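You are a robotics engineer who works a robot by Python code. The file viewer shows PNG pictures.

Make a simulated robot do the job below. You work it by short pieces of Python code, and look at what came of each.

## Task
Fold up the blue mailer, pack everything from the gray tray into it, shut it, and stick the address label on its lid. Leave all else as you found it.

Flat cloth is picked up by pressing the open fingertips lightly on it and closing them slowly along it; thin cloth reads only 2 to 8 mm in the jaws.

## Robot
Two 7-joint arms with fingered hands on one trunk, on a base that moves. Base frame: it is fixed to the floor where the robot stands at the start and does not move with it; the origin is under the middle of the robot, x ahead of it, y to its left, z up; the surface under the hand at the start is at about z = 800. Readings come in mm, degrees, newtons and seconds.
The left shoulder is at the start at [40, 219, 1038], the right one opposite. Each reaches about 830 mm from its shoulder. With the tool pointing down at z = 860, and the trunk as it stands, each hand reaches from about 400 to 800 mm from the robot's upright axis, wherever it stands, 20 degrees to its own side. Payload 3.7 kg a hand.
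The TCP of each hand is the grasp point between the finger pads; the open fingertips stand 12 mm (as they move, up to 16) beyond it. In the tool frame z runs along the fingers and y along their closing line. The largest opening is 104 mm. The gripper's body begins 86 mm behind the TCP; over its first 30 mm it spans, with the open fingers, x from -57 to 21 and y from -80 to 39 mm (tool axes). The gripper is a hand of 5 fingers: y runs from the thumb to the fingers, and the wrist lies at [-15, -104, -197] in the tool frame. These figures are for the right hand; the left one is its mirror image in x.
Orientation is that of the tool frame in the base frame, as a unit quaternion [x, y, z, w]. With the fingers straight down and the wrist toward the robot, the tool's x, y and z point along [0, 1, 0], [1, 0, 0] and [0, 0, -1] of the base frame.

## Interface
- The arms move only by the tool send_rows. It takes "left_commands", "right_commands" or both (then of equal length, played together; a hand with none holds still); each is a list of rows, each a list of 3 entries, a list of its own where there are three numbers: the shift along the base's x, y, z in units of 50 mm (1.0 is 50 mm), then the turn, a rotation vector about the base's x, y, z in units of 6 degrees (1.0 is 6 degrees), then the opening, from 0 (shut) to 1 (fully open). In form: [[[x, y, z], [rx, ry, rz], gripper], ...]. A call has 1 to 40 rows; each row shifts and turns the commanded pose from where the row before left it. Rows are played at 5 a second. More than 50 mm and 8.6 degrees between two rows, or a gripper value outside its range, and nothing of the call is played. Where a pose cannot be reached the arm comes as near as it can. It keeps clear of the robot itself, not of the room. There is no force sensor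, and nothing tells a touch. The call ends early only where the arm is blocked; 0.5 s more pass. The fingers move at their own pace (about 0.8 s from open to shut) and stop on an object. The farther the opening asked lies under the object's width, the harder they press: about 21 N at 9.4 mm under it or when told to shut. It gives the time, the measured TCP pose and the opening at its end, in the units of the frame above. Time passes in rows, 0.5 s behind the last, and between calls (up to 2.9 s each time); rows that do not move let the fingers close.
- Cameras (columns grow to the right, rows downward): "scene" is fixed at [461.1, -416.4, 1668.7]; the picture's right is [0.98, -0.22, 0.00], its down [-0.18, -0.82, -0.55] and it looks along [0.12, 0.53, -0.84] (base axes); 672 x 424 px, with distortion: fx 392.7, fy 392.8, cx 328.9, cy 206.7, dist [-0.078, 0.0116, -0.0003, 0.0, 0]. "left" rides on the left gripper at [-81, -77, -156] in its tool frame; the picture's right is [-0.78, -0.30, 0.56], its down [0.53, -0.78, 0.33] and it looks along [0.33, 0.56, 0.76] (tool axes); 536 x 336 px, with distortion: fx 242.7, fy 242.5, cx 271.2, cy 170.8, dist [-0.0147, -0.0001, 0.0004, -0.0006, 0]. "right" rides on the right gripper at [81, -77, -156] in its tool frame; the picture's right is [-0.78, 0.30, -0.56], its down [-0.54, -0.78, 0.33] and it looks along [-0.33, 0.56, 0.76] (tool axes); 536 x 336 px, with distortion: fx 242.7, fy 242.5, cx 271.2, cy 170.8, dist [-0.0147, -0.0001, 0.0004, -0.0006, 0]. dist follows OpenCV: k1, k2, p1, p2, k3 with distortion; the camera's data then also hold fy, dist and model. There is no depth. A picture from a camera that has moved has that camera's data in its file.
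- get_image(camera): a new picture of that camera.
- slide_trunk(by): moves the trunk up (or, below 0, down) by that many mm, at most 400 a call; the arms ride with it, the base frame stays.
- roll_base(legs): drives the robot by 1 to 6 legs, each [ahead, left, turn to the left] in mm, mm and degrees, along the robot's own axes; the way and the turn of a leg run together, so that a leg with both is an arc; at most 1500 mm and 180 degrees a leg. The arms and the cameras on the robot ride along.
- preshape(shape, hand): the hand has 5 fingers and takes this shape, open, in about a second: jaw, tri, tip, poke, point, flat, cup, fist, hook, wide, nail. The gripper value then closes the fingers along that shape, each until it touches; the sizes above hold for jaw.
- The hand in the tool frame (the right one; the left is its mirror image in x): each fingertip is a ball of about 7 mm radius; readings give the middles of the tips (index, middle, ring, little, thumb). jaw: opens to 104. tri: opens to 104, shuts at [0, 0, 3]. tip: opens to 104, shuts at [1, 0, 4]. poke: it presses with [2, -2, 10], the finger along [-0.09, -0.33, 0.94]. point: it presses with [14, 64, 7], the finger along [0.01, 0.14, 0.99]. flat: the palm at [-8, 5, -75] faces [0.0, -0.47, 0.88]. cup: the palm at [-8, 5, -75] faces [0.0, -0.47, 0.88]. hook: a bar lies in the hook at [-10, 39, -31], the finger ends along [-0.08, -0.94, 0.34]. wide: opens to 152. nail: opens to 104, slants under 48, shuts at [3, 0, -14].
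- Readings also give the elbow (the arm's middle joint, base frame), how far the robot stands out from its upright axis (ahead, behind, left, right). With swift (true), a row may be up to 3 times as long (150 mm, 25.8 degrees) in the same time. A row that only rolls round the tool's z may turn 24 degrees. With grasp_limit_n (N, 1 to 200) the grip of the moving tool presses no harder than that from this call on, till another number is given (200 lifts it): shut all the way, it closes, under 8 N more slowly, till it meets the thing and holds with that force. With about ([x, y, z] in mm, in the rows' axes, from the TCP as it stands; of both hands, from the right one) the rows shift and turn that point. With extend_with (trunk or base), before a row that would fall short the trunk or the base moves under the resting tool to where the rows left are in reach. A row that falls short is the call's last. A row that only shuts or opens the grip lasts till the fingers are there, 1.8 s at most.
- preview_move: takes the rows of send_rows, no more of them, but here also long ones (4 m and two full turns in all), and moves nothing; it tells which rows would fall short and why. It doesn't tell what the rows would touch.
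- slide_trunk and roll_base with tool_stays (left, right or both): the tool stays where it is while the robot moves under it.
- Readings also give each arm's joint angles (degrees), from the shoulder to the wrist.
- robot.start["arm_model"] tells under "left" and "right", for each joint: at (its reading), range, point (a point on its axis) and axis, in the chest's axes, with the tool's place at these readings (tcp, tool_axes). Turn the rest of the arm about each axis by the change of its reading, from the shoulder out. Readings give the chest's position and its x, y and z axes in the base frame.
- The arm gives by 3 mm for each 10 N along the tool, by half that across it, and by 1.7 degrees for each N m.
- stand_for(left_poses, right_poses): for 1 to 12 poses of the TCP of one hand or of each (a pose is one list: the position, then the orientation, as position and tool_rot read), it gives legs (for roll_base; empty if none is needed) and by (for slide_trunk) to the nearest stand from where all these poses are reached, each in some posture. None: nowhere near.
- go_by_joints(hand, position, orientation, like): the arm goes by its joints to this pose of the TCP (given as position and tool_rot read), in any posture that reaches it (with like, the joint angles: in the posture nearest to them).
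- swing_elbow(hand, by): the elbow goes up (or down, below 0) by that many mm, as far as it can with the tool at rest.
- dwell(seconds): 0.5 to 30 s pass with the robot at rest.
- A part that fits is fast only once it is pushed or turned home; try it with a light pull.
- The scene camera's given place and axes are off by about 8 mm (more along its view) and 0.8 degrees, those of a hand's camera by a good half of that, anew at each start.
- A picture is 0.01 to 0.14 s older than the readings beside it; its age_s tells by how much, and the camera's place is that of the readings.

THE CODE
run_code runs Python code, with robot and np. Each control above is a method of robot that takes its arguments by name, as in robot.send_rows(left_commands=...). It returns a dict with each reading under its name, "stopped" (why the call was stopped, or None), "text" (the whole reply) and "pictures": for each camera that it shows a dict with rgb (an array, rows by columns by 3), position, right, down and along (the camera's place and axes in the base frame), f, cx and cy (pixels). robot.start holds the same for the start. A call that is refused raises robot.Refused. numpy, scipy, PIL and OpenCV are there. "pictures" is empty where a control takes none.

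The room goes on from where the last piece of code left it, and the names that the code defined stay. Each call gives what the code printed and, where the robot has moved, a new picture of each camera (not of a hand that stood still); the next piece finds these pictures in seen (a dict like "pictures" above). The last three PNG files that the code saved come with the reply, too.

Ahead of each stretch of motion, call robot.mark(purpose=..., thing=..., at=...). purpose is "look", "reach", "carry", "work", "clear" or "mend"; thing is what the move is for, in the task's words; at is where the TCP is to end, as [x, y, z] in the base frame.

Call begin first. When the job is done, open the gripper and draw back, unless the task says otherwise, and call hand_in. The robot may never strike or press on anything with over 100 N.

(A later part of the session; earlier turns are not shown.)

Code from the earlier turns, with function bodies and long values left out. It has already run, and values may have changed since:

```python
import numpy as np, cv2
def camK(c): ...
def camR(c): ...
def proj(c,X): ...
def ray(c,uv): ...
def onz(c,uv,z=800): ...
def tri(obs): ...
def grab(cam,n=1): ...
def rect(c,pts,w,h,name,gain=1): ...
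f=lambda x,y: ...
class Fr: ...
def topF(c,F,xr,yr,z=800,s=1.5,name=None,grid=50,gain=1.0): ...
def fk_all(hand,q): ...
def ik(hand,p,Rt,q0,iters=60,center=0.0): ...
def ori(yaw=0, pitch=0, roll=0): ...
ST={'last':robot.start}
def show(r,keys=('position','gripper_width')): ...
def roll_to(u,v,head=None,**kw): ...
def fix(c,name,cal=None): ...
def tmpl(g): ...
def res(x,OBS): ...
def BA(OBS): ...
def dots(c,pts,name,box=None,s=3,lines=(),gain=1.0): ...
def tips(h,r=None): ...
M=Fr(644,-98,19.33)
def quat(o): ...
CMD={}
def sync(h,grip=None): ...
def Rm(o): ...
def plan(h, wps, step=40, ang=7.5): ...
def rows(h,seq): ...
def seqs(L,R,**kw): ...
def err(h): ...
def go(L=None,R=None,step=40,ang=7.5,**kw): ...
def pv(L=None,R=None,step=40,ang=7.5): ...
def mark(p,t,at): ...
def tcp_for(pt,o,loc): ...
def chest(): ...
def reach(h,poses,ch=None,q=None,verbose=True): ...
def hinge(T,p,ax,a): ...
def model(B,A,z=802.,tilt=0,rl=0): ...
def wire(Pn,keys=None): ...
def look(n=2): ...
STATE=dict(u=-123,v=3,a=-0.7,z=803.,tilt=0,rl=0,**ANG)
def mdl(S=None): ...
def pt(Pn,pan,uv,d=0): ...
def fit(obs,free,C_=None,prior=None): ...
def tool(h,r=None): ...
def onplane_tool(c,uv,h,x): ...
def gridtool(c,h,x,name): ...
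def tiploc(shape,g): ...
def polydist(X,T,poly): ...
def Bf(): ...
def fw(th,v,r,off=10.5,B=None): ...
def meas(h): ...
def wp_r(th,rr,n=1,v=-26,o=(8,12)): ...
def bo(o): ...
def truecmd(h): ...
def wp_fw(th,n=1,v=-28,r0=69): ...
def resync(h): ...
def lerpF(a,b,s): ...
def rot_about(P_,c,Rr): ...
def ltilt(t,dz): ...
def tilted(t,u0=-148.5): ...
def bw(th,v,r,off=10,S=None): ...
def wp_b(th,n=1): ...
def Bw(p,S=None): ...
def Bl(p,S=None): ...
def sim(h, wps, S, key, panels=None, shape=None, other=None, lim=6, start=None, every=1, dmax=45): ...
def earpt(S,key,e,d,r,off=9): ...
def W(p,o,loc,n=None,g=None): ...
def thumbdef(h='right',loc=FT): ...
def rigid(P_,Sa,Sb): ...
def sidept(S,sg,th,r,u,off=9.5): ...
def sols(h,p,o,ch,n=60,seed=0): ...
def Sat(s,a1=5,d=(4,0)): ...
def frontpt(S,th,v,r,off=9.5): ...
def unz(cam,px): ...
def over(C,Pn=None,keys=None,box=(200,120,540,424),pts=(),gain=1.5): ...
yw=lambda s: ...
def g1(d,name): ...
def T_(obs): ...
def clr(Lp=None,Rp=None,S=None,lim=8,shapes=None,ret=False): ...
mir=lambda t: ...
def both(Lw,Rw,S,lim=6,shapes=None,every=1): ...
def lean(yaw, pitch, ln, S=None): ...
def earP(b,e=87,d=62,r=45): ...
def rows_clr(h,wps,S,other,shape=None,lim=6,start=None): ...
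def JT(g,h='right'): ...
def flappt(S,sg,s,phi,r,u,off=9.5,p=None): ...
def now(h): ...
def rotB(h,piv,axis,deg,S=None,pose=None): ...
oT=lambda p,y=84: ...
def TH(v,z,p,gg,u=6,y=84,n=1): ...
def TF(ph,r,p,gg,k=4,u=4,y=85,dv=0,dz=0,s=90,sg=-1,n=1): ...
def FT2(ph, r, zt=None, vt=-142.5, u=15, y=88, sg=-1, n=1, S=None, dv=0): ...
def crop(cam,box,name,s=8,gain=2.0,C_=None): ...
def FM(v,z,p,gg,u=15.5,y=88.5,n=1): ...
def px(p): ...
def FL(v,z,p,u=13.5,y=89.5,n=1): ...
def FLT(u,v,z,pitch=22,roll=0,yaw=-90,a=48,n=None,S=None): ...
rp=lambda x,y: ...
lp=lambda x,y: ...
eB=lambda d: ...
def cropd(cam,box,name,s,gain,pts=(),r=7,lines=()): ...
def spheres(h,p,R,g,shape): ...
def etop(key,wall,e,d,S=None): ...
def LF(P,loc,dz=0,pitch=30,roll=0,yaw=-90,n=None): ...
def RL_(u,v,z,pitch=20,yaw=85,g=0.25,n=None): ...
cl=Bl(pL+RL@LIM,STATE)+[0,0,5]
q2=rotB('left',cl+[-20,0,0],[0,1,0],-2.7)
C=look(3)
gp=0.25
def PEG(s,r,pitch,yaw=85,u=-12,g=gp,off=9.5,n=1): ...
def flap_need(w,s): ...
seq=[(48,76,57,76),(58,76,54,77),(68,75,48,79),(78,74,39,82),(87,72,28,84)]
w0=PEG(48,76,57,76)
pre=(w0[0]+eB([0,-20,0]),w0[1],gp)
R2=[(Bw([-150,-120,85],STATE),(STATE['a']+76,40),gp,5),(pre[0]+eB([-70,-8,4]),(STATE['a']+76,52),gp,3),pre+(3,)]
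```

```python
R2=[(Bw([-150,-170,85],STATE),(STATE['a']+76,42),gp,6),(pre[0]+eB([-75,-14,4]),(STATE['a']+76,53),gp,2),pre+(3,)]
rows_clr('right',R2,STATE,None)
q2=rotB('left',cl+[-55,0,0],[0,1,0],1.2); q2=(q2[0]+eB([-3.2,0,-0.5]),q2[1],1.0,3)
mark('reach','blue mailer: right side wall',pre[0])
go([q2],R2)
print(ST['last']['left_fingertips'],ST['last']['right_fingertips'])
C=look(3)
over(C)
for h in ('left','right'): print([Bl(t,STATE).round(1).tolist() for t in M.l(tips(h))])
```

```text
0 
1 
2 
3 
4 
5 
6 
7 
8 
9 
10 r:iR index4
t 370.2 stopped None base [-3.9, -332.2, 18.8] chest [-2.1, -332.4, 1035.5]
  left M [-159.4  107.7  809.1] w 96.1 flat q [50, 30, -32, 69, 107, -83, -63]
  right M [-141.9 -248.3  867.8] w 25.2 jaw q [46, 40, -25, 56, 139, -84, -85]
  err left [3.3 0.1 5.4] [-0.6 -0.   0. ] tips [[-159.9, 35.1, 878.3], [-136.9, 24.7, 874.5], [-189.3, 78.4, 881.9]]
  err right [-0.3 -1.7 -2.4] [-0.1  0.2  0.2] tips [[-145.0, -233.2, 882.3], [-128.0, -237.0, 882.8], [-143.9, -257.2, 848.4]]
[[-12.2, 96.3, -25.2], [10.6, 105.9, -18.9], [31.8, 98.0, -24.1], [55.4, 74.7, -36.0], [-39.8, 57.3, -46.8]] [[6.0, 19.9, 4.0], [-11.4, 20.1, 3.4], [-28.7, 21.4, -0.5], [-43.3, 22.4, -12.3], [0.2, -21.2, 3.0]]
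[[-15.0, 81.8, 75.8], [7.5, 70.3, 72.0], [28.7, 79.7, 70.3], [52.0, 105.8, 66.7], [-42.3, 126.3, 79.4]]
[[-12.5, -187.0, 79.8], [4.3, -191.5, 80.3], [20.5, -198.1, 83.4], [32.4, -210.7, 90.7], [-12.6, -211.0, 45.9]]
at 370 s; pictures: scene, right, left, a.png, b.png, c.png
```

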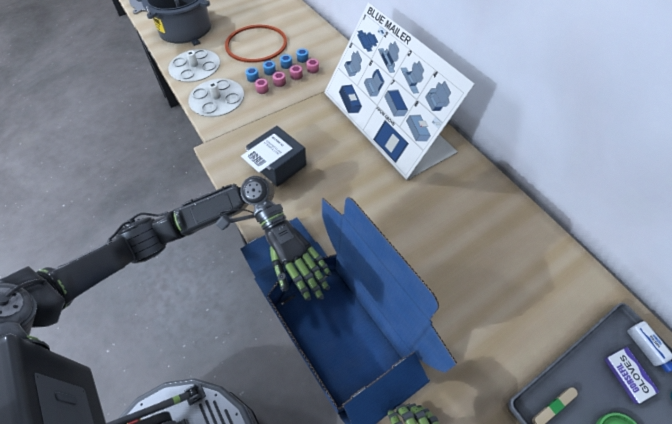

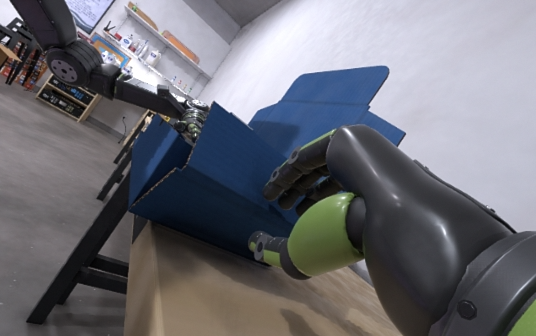

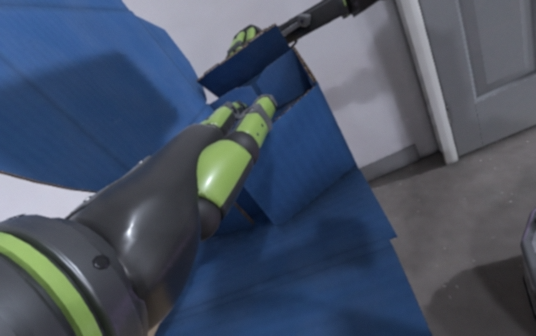

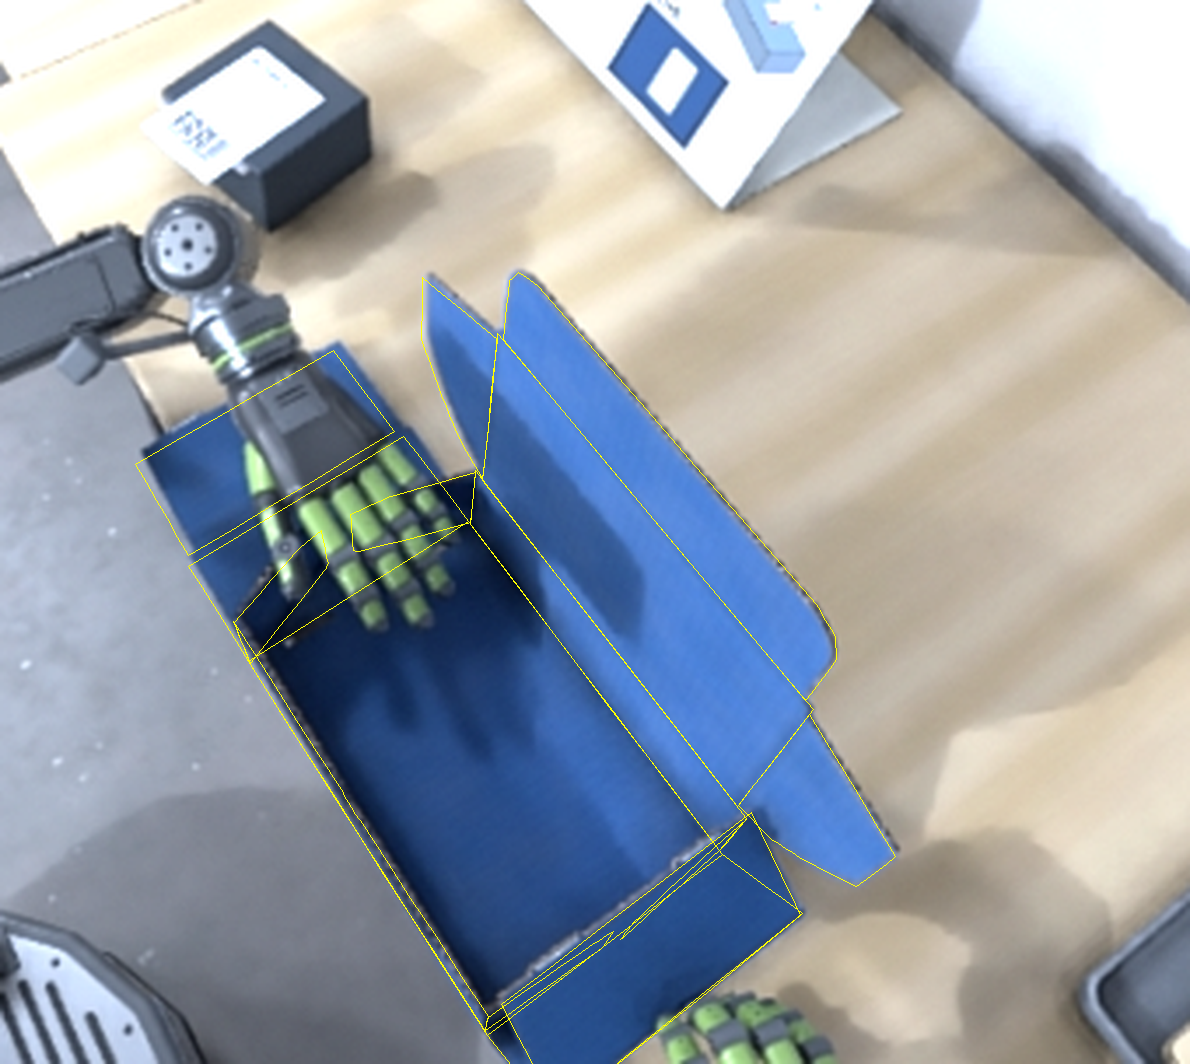

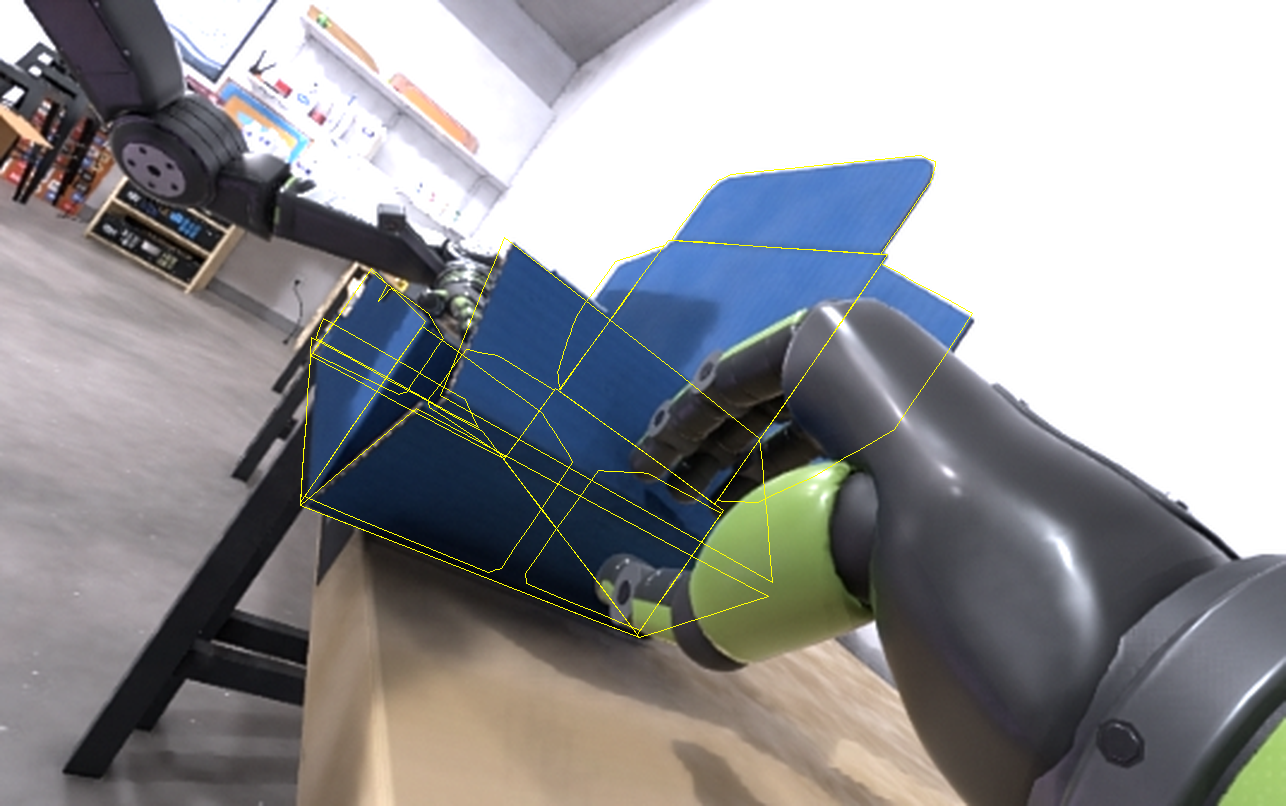

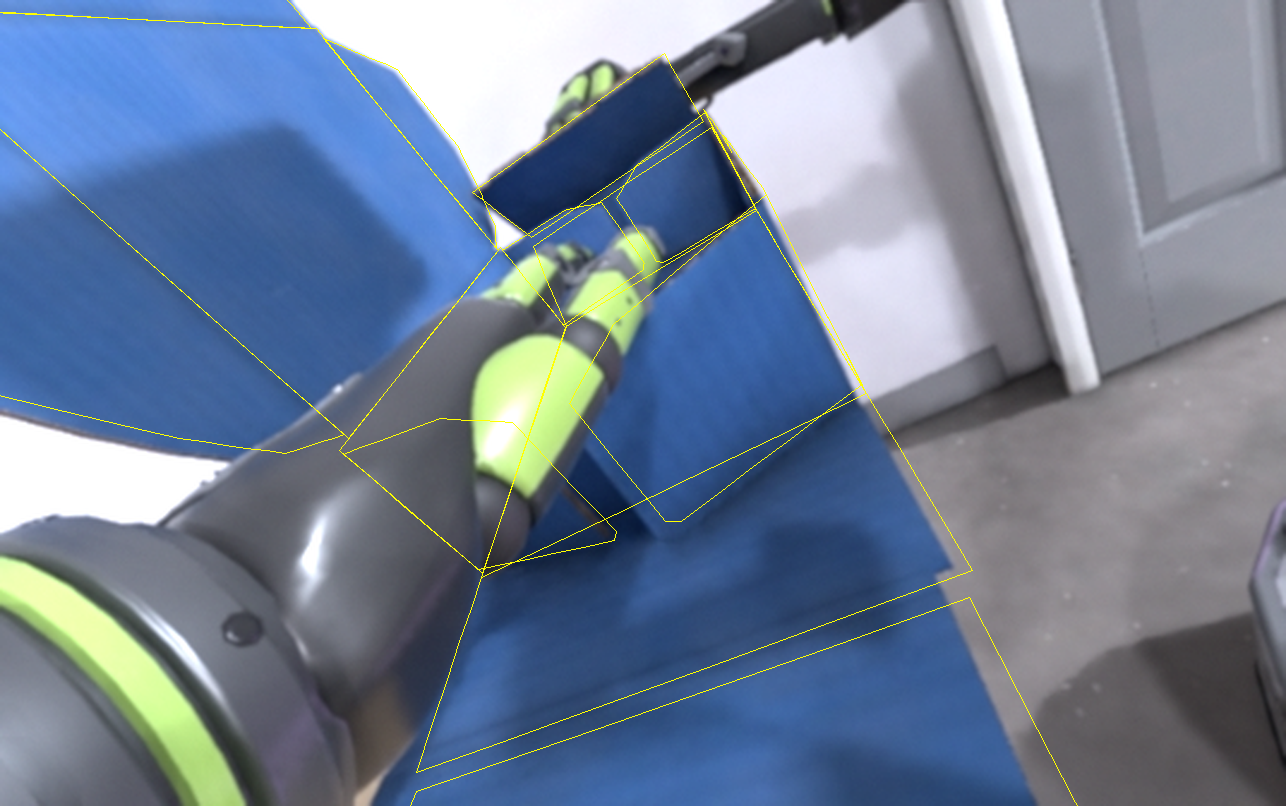

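```python
wp=[PEG(48,76,57,76,n=2)]+[PEG(s_,r_,p_,y_,n=2) for s_,r_,p_,y_ in seq[1:]]
mark('work','blue mailer: raise the right side wall',wp[-1][0])
go(None,wp)
print(ST['last']['left_fingertips'],ST['last']['right_fingertips'])
C=look(3)
STATE.update(sR=87,iR=104,pR=50,eFR=90,eBR=90)
over(C)
for h in ('left','right'): print([Bl(t,STATE).round(1).tolist() for t in M.l(tips(h))])
```

```text
t 373.5 stopped None base [-3.9, -332.2, 18.8] chest [-2.4, -332.5, 1035.6]
  left M [-159.6  106.4  808.7] w 96.1 flat q [50, 30, -32, 69, 107, -83, -63]
  right M [-146.6 -172.1  885.6] w 27.1 jaw q [62, 39, -42, 69, 119, -81, -66]
  err right [-1.2  1.7  0.9] [0.2 0.1 0. ] tips [[-153.4, -151.8, 891.7], [-134.1, -153.4, 892.1], [-147.8, -189.3, 872.9]]
[[-12.2, 96.3, -25.2], [10.6, 105.9, -18.9], [31.8, 98.0, -24.1], [55.4, 74.7, -36.0], [-33.5, 58.8, -47.7]] [[7.9, 20.4, 4.0], [-11.4, 20.1, 3.4], [-28.7, 21.4, -0.5], [-43.3, 22.4, -12.3], [0.2, -21.2, 3.0]]
[[-15.7, 80.4, 75.3], [6.8, 68.9, 71.7], [27.9, 78.2, 70.0], [51.4, 104.3, 66.6], [-36.5, 124.2, 79.6]]
[[-17.1, -105.2, 89.2], [2.0, -107.8, 89.6], [19.2, -110.3, 93.6], [33.2, -116.5, 104.4], [-13.3, -143.0, 70.4]]
at 373 s; pictures: scene, right, a.png, b.png, c.png
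```

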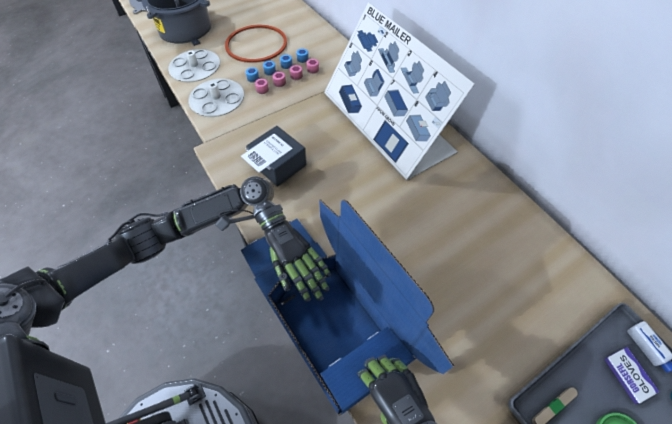

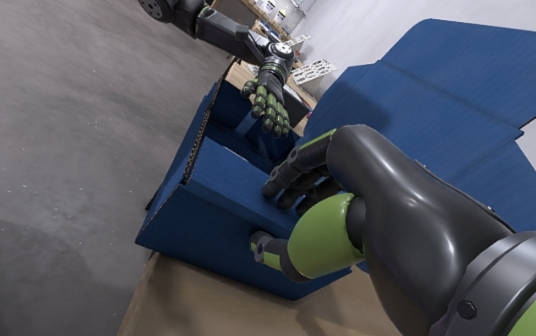

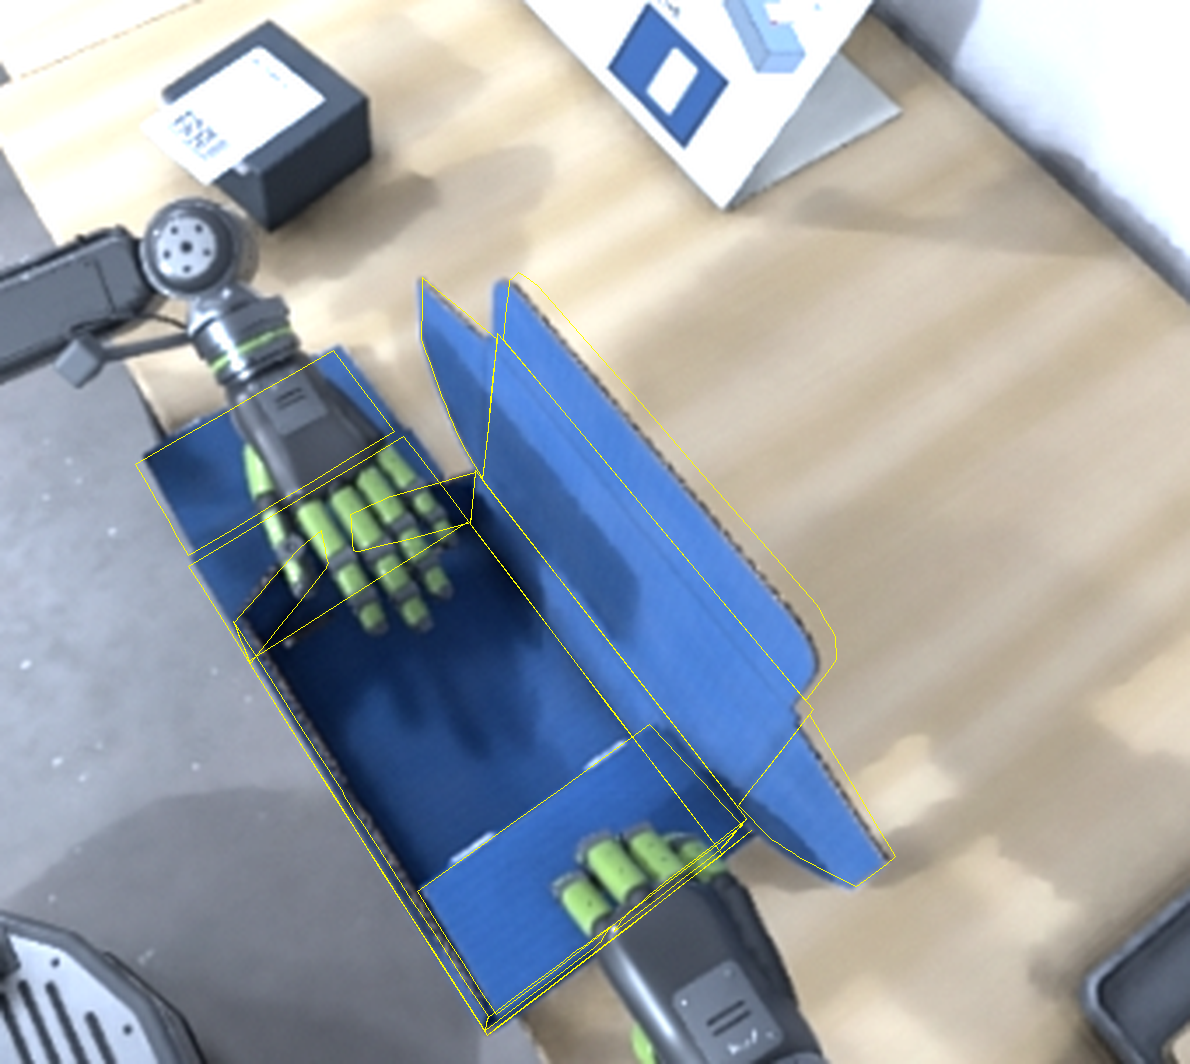

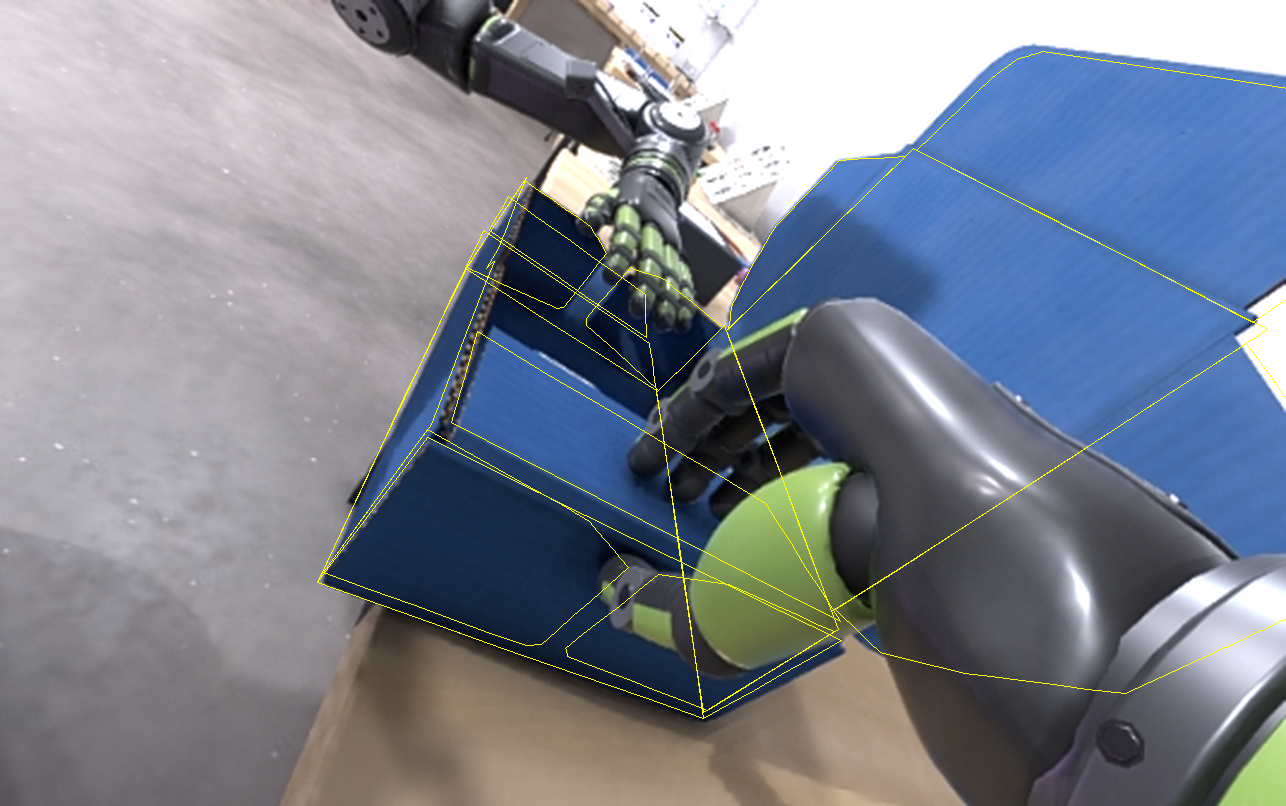

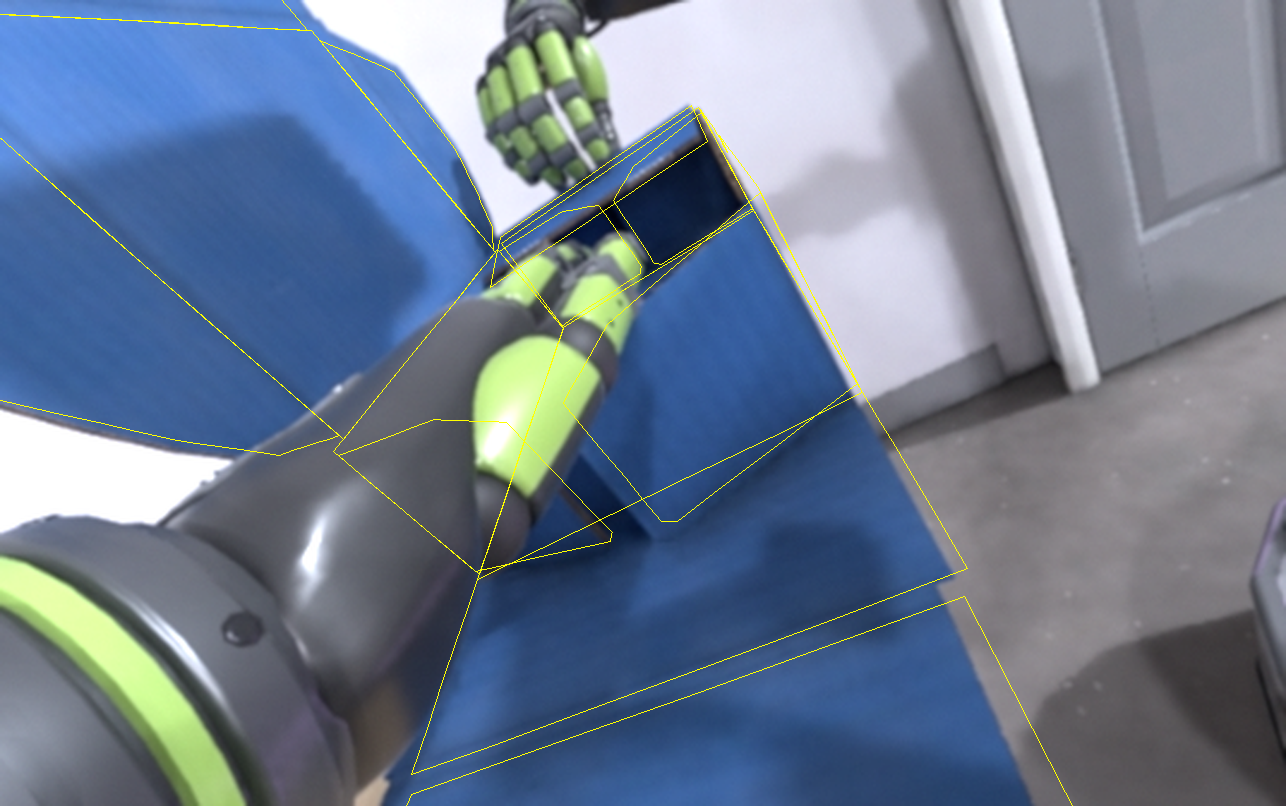

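```python
wp=[PEG(88,r,p_,85,n=1) for r,p_ in ((67,25),(62,22),(57,19),(52,16),(46,12),(40,9))]
mark('work','blue mailer: roll the right flap in',wp[-1][0])
go(None,wp)
print(ST['last']['left_fingertips'],ST['last']['right_fingertips'])
C=look(3)
STATE.update(sR=88,iR=161,pR=70)
over(C)
for h in ('left','right'): print([Bl(t,STATE).round(1).tolist() for t in M.l(tips(h))])
```

```text
t 375.2 stopped None base [-3.9, -332.1, 18.8] chest [-3.8, -332.1, 1036.0]
  left M [-159.5  106.9  808.9] w 96.1 flat q [50, 29, -32, 69, 107, -83, -63]
  right M [-145.9 -167.2  845.8] w 27.0 jaw q [68, 37, -52, 71, 105, -83, -59]
  err right [-0.2  1.1 -0.8] [ 0.3 -0.   0.2] tips [[-150.6, -146.8, 845.5], [-133.3, -147.1, 845.1], [-146.8, -187.7, 839.4]]
[[-12.2, 96.3, -25.2], [10.6, 105.9, -18.9], [31.8, 98.0, -24.1], [55.4, 74.7, -36.0], [-34.8, 59.2, -46.9]] [[5.5, 19.9, 3.6], [-11.8, 20.2, 4.0], [-28.7, 21.4, -0.5], [-43.3, 22.4, -12.3], [0.2, -21.2, 3.0]]
[[-15.6, 80.9, 75.5], [6.8, 69.4, 71.9], [28.0, 78.7, 70.2], [51.5, 104.8, 66.8], [-37.8, 123.9, 79.5]]
[[-14.1, -100.4, 43.0], [3.1, -101.5, 42.6], [20.0, -102.5, 47.2], [34.5, -104.6, 59.1], [-12.3, -141.4, 36.9]]
at 375 s; pictures: scene, right, a.png, b.png, c.png
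```

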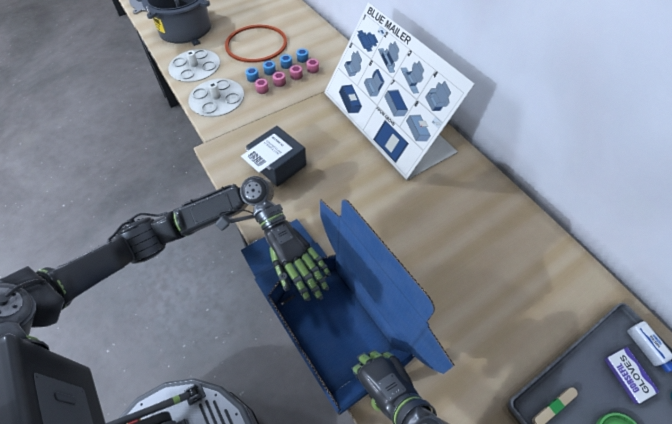

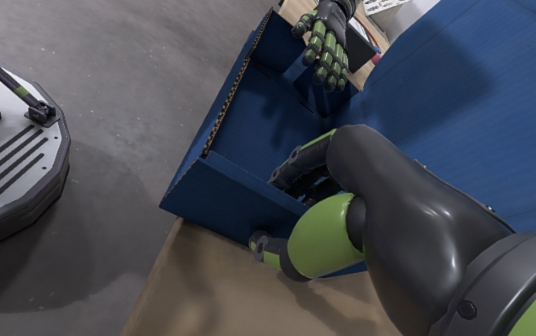

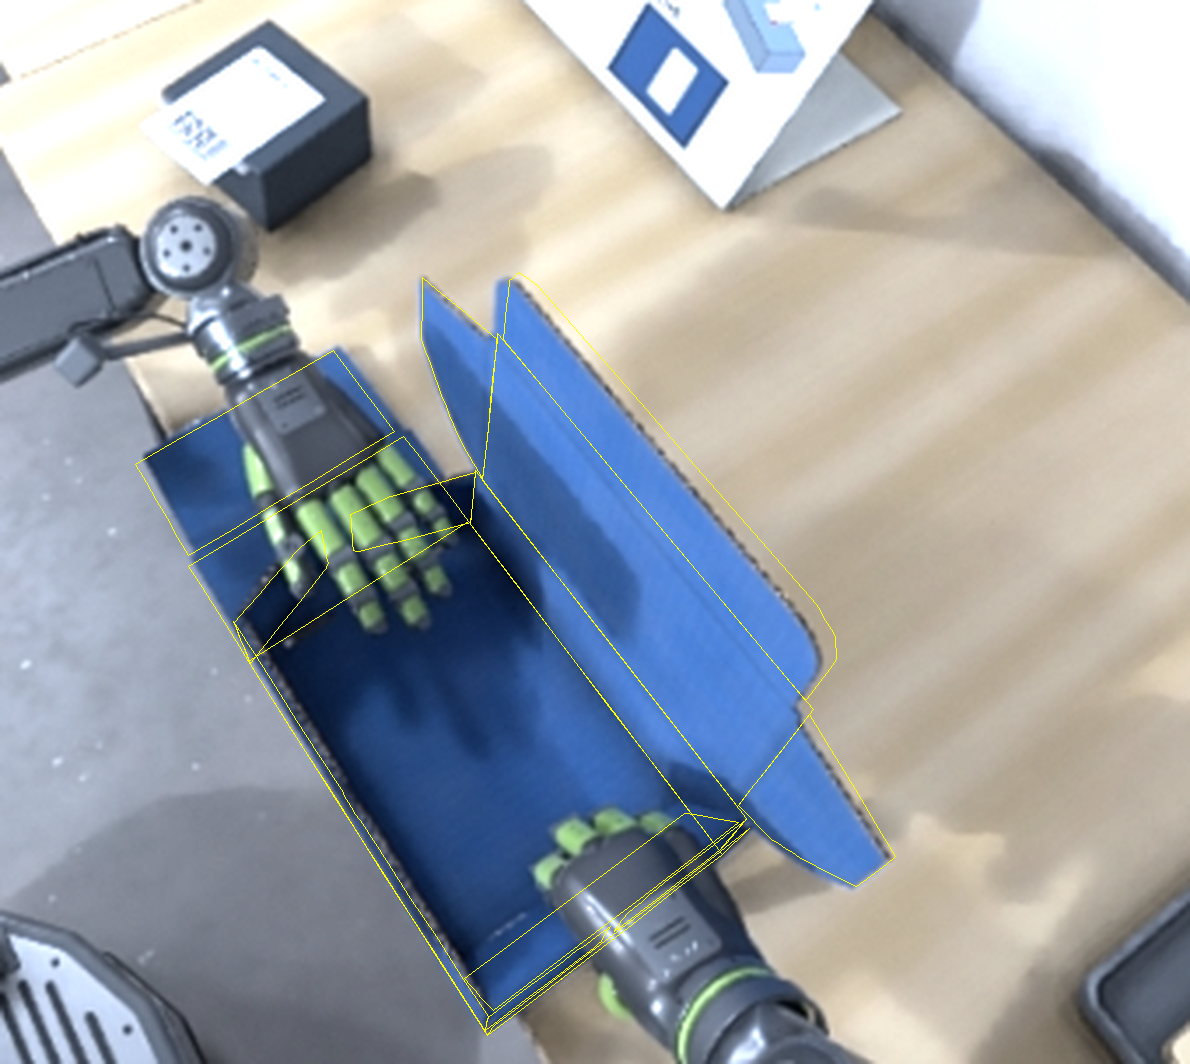

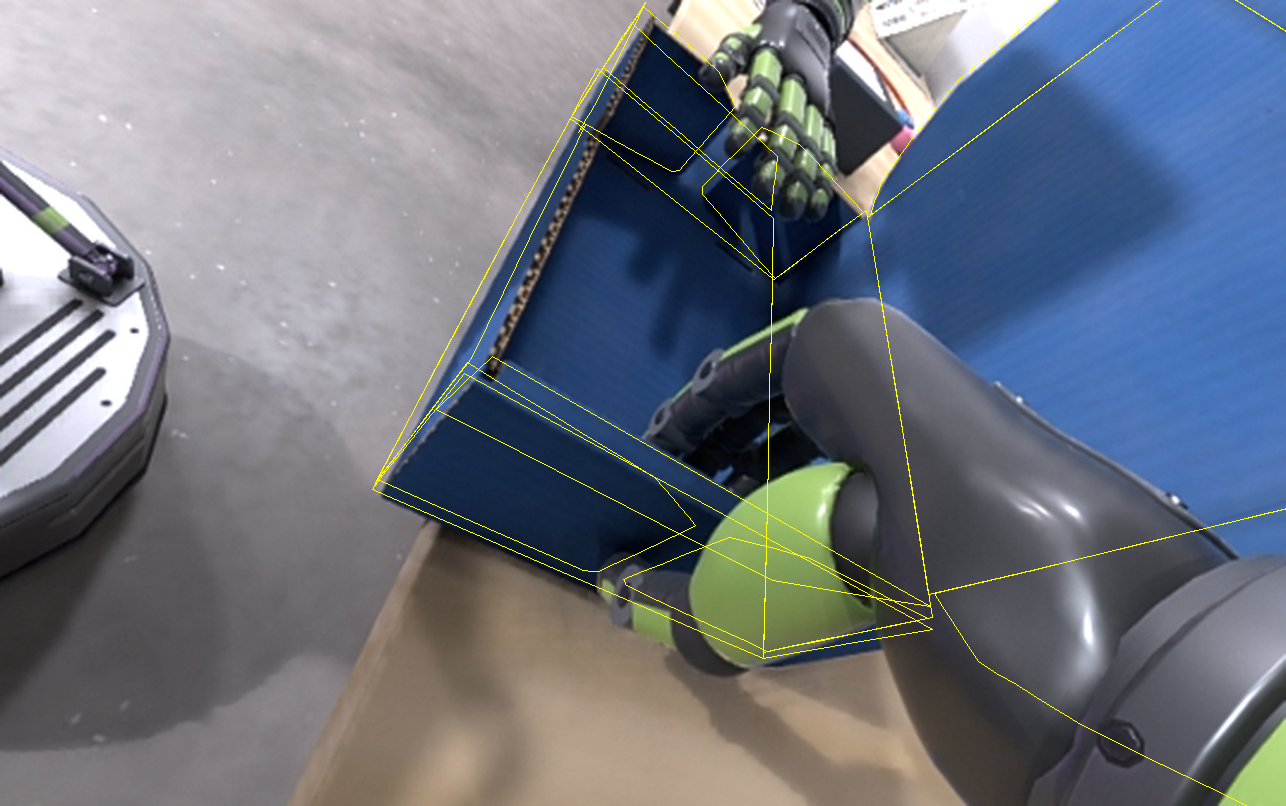

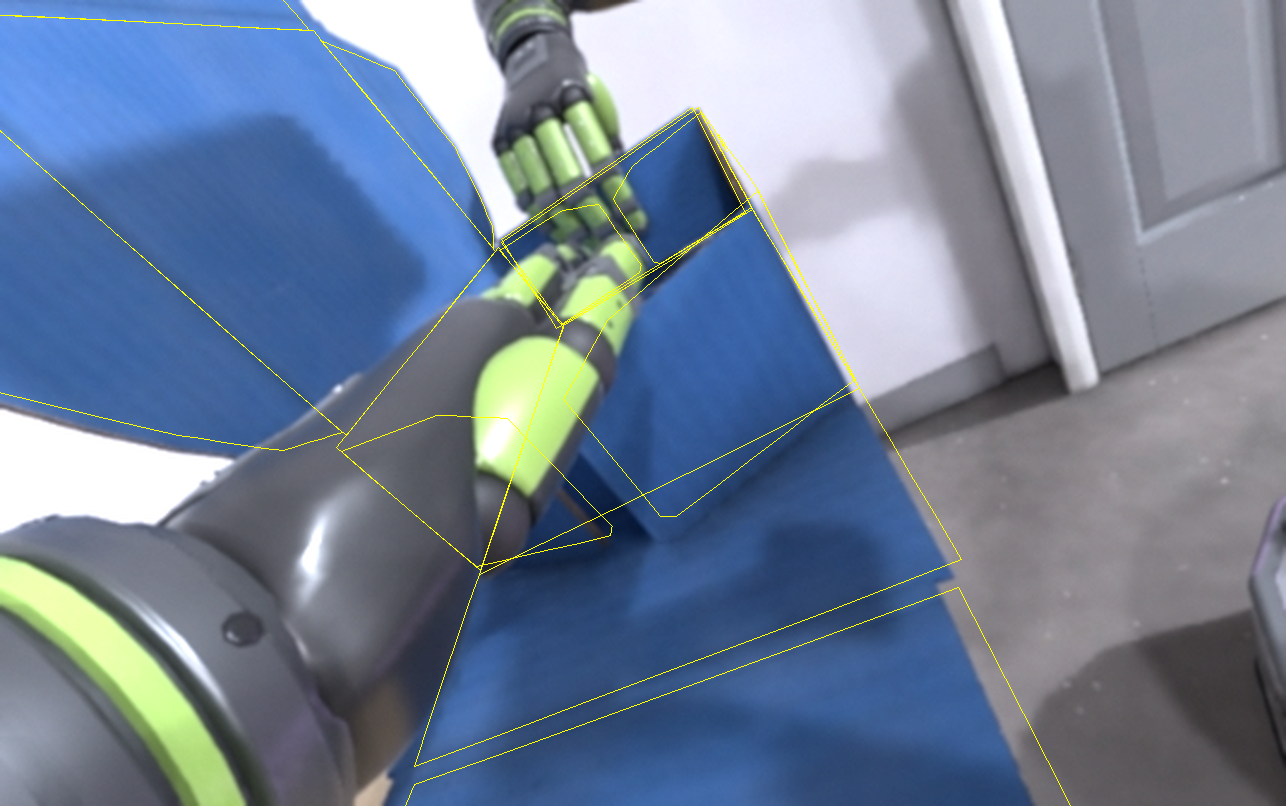

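```python
w=PEG(88,27,4,86)
wp=[PEG(88,33,6,85.5),w,(w[0]+eB([0,-2,0]),None,0.0,1),(w[0]+eB([0,-6,0]),None,0.0,3),(None,None,0.0,3)]
mark('work','blue mailer: press the right flap home',wp[-2][0])
go(None,wp)
print(ST['last']['left_fingertips'],ST['last']['right_fingertips'])
C=look(3)
STATE.update(sR=89,iR=178,pR=80)
over(C)
for h in ('left','right'): print([Bl(t,STATE).round(1).tolist() for t in M.l(tips(h))])
```

```text
t 377.5 stopped None base [-3.9, -332.2, 18.8] chest [-3.2, -333.5, 1036.1]
  left M [-159.8  107.3  810.8] w 96.1 flat q [50, 30, -32, 70, 106, -83, -63]
  right M [-145.8 -173.3  830.9] w 10.8 jaw q [69, 36, -54, 71, 102, -85, -59]
  err right [-0.   0.1 -1. ] [0.1 0.3 0.1] tips [[-151.8, -164.1, 828.2], [-134.5, -162.1, 829.7], [-146.0, -182.2, 829.5]]
[[-12.2, 96.3, -25.2], [10.6, 105.9, -18.9], [31.8, 98.0, -24.1], [55.4, 75.7, -36.4], [-35.8, 58.4, -46.7]] [[6.2, 8.9, 3.4], [-11.0, 11.3, 2.0], [-27.6, 13.1, -1.2], [-41.9, 12.6, -12.0], [0.0, -9.0, 0.8]]
[[-17.0, 81.2, 77.2], [5.5, 69.7, 73.9], [26.7, 79.0, 72.6], [50.3, 104.4, 70.4], [-40.2, 124.9, 80.4]]
[[-16.1, -117.6, 25.7], [1.2, -116.5, 27.2], [17.9, -116.0, 30.4], [32.1, -118.3, 41.1], [-11.2, -136.0, 27.0]]
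at 378 s; pictures: scene, right, a.png, b.png, c.png
```

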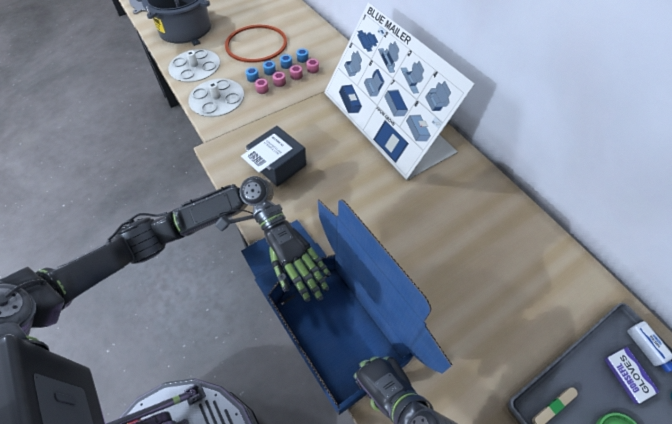

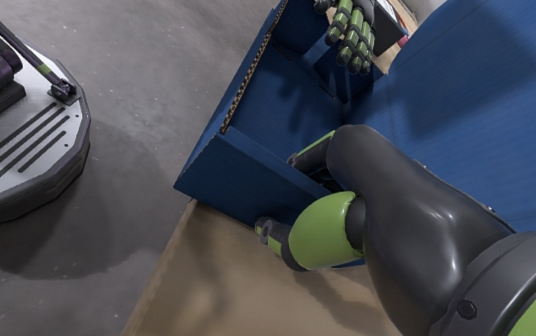

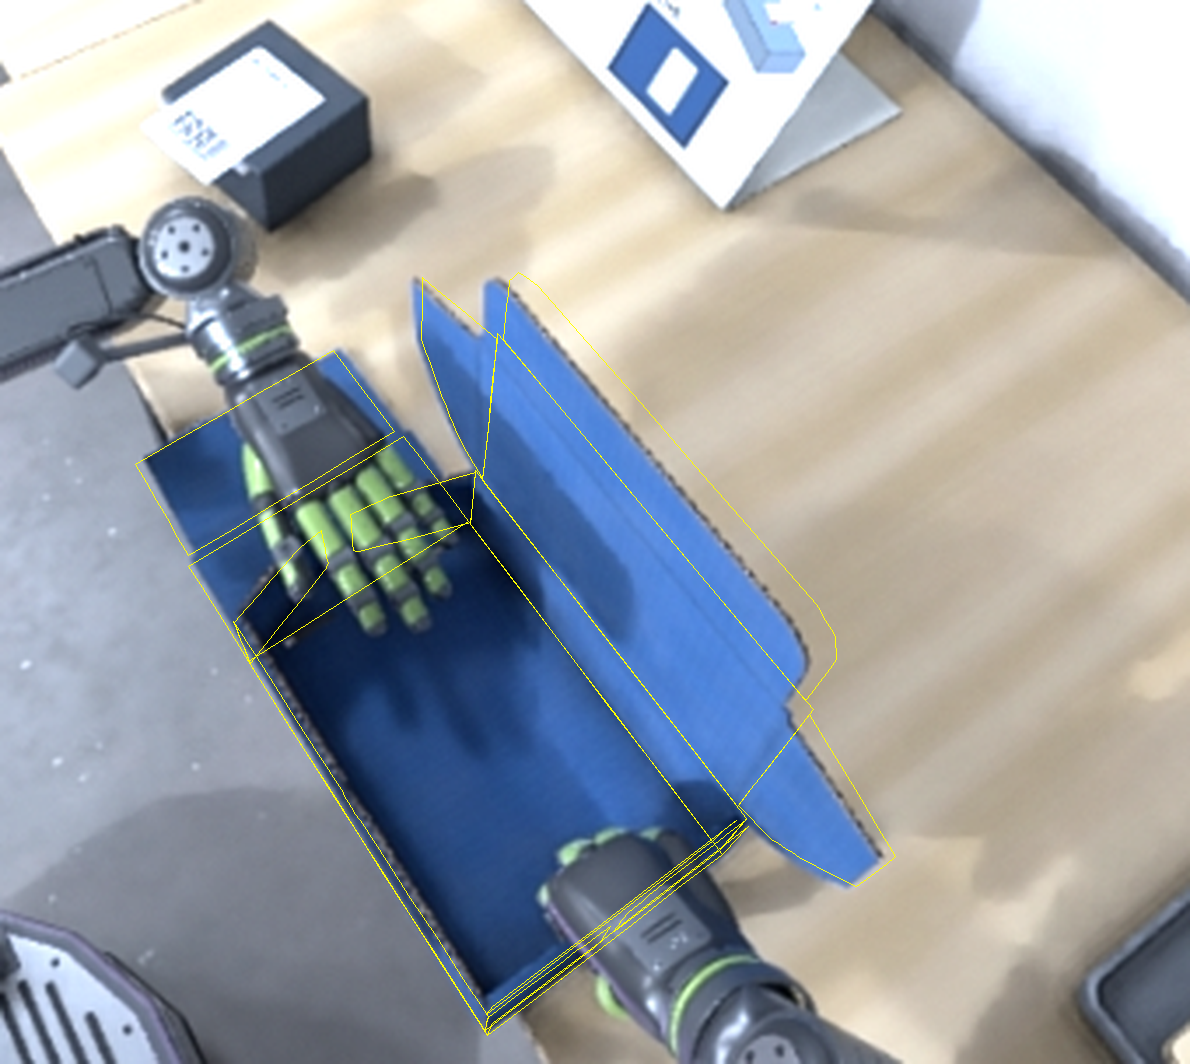

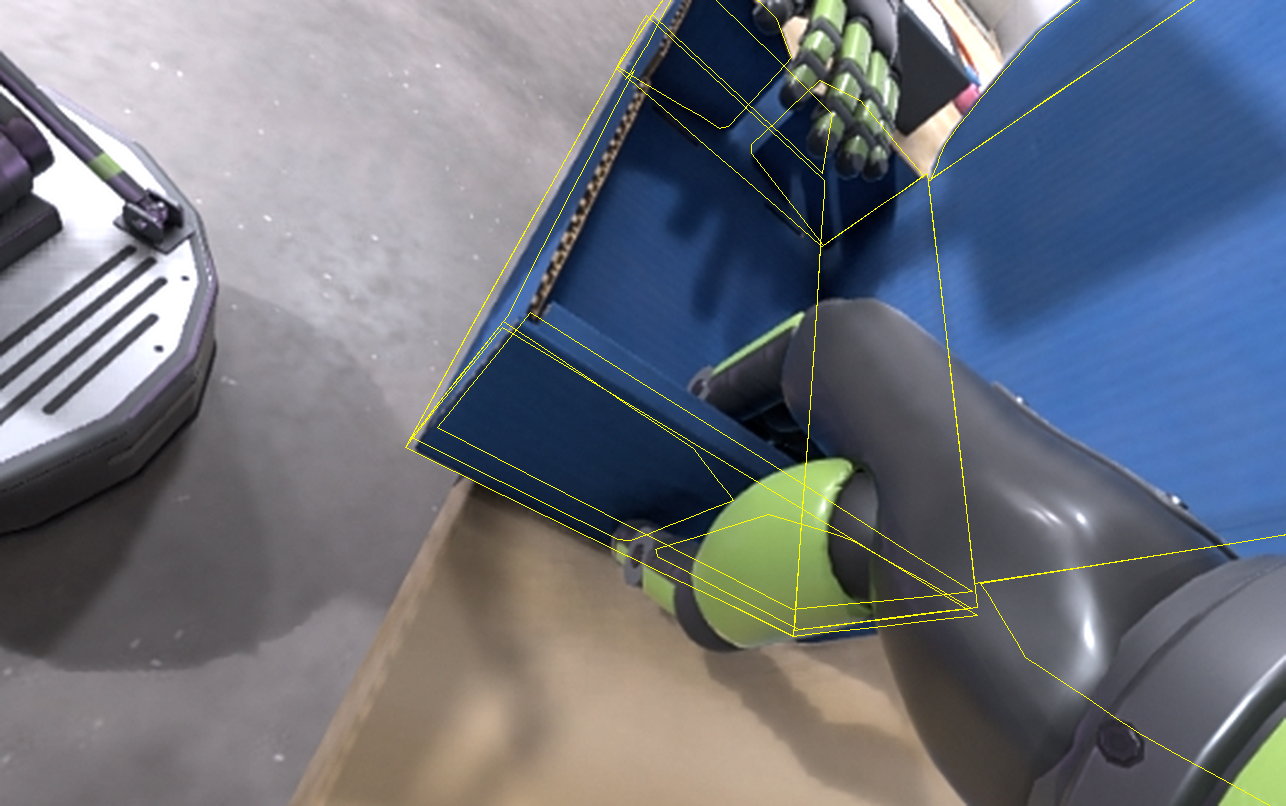

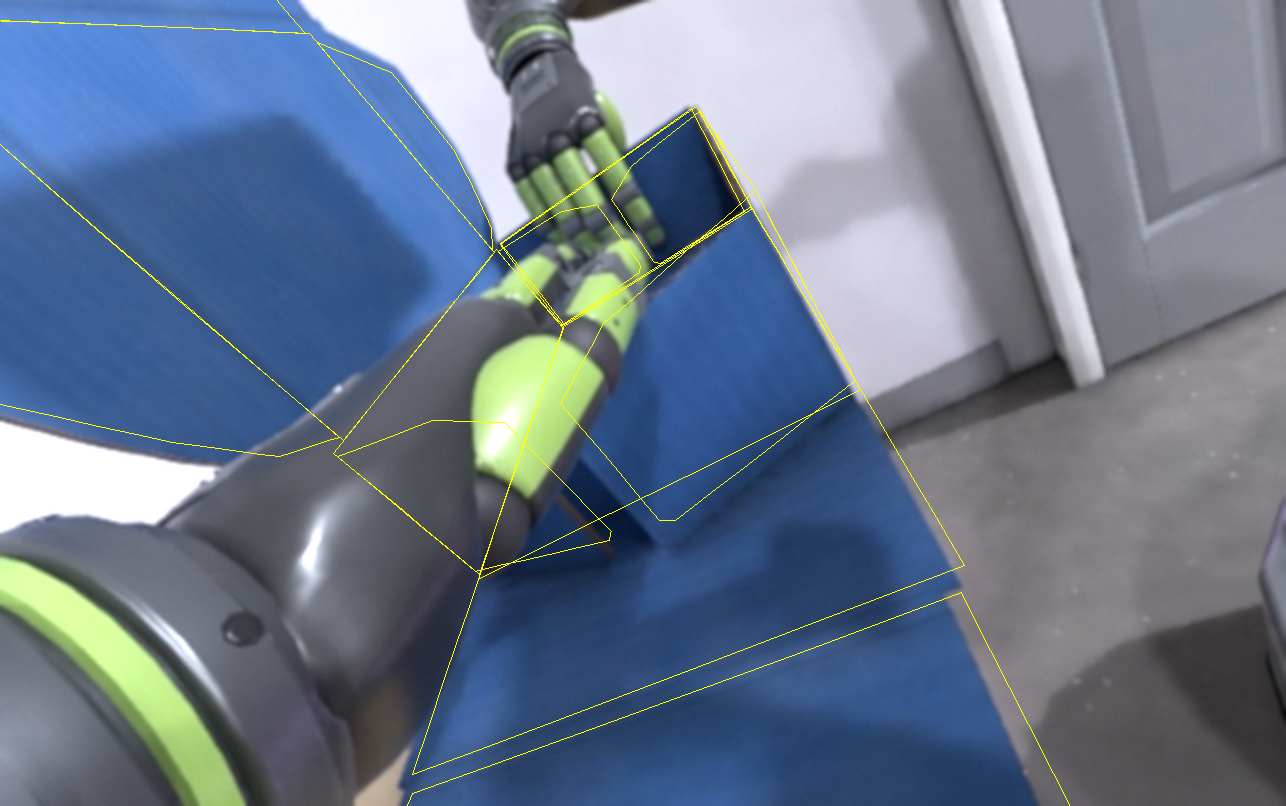

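```python
p0=CMD['right'][0].copy()
mark('work','blue mailer: seat the right tabs',p0+[0,0,-6])
go(None,[(p0+[0,0,-6],None,0.0,2),(None,None,0.0,1)])
C=look(3); crop('right',(160,90,380,280),'c.png',6,2.0)
go(None,[(p0+[0,0,-2],None,0.3,1),(None,None,0.3,2)])
print(ST['last']['left_fingertips'],ST['last']['right_fingertips'])
C=look(5)
crop('right',(160,90,380,280),'a.png',6,2.0)
crop('scene',(310,320,430,424),'b.png',10,1.7)
for h in ('left','right'): print([Bl(t,STATE).round(1).tolist() for t in M.l(tips(h))])
```

```text
t 378.7 stopped None base [-3.9, -332.2, 18.8] chest [-3.4, -333.7, 1036.2]
  left M [-160.6  106.2  808.7] w 96.1 flat q [50, 29, -32, 69, 106, -83, -63]
  right M [-145.2 -173.8  827.1] w 11.6 jaw q [69, 36, -54, 71, 101, -85, -60]
  err right [ 0.6 -0.4  1.2] [0.2 0.  0.1] tips [[-151.2, -164.6, 824.4], [-134.9, -163.2, 825.9], [-146.7, -182.4, 825.3]]
t 380.5 stopped None base [-3.9, -332.1, 18.8] chest [-1.8, -332.5, 1033.9]
  left M [-159.9  107.3  807.2] w 96.1 flat q [50, 30, -32, 69, 106, -83, -62]
  right M [-145.8 -172.6  828.1] w 31.8 jaw q [70, 36, -56, 71, 103, -84, -60]
  err right [-0.1  0.9 -1.8] [ 0.2  0.1 -0. ] tips [[-151.0, -149.8, 825.4], [-134.8, -149.7, 825.9], [-146.3, -196.5, 823.8]]
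[[-12.2, 96.3, -25.2], [10.6, 105.9, -18.9], [31.8, 98.0, -24.1], [56.3, 76.2, -38.7], [-37.1, 58.3, -48.3]] [[5.7, 22.4, 4.4], [-10.5, 22.9, 3.9], [-27.2, 24.2, 0.6], [-42.1, 25.5, -11.1], [-0.1, -24.2, 2.5]]
[[-15.7, 80.9, 73.4], [6.8, 69.4, 69.6], [28.0, 78.7, 67.9], [52.7, 104.8, 67.4], [-40.0, 125.4, 78.8]]
[[-14.7, -103.3, 22.9], [1.5, -104.0, 23.4], [18.3, -104.1, 26.7], [33.2, -104.7, 38.4], [-12.2, -150.2, 21.3]]
at 381 s; pictures: scene, right, c.png, a.png, b.png
```

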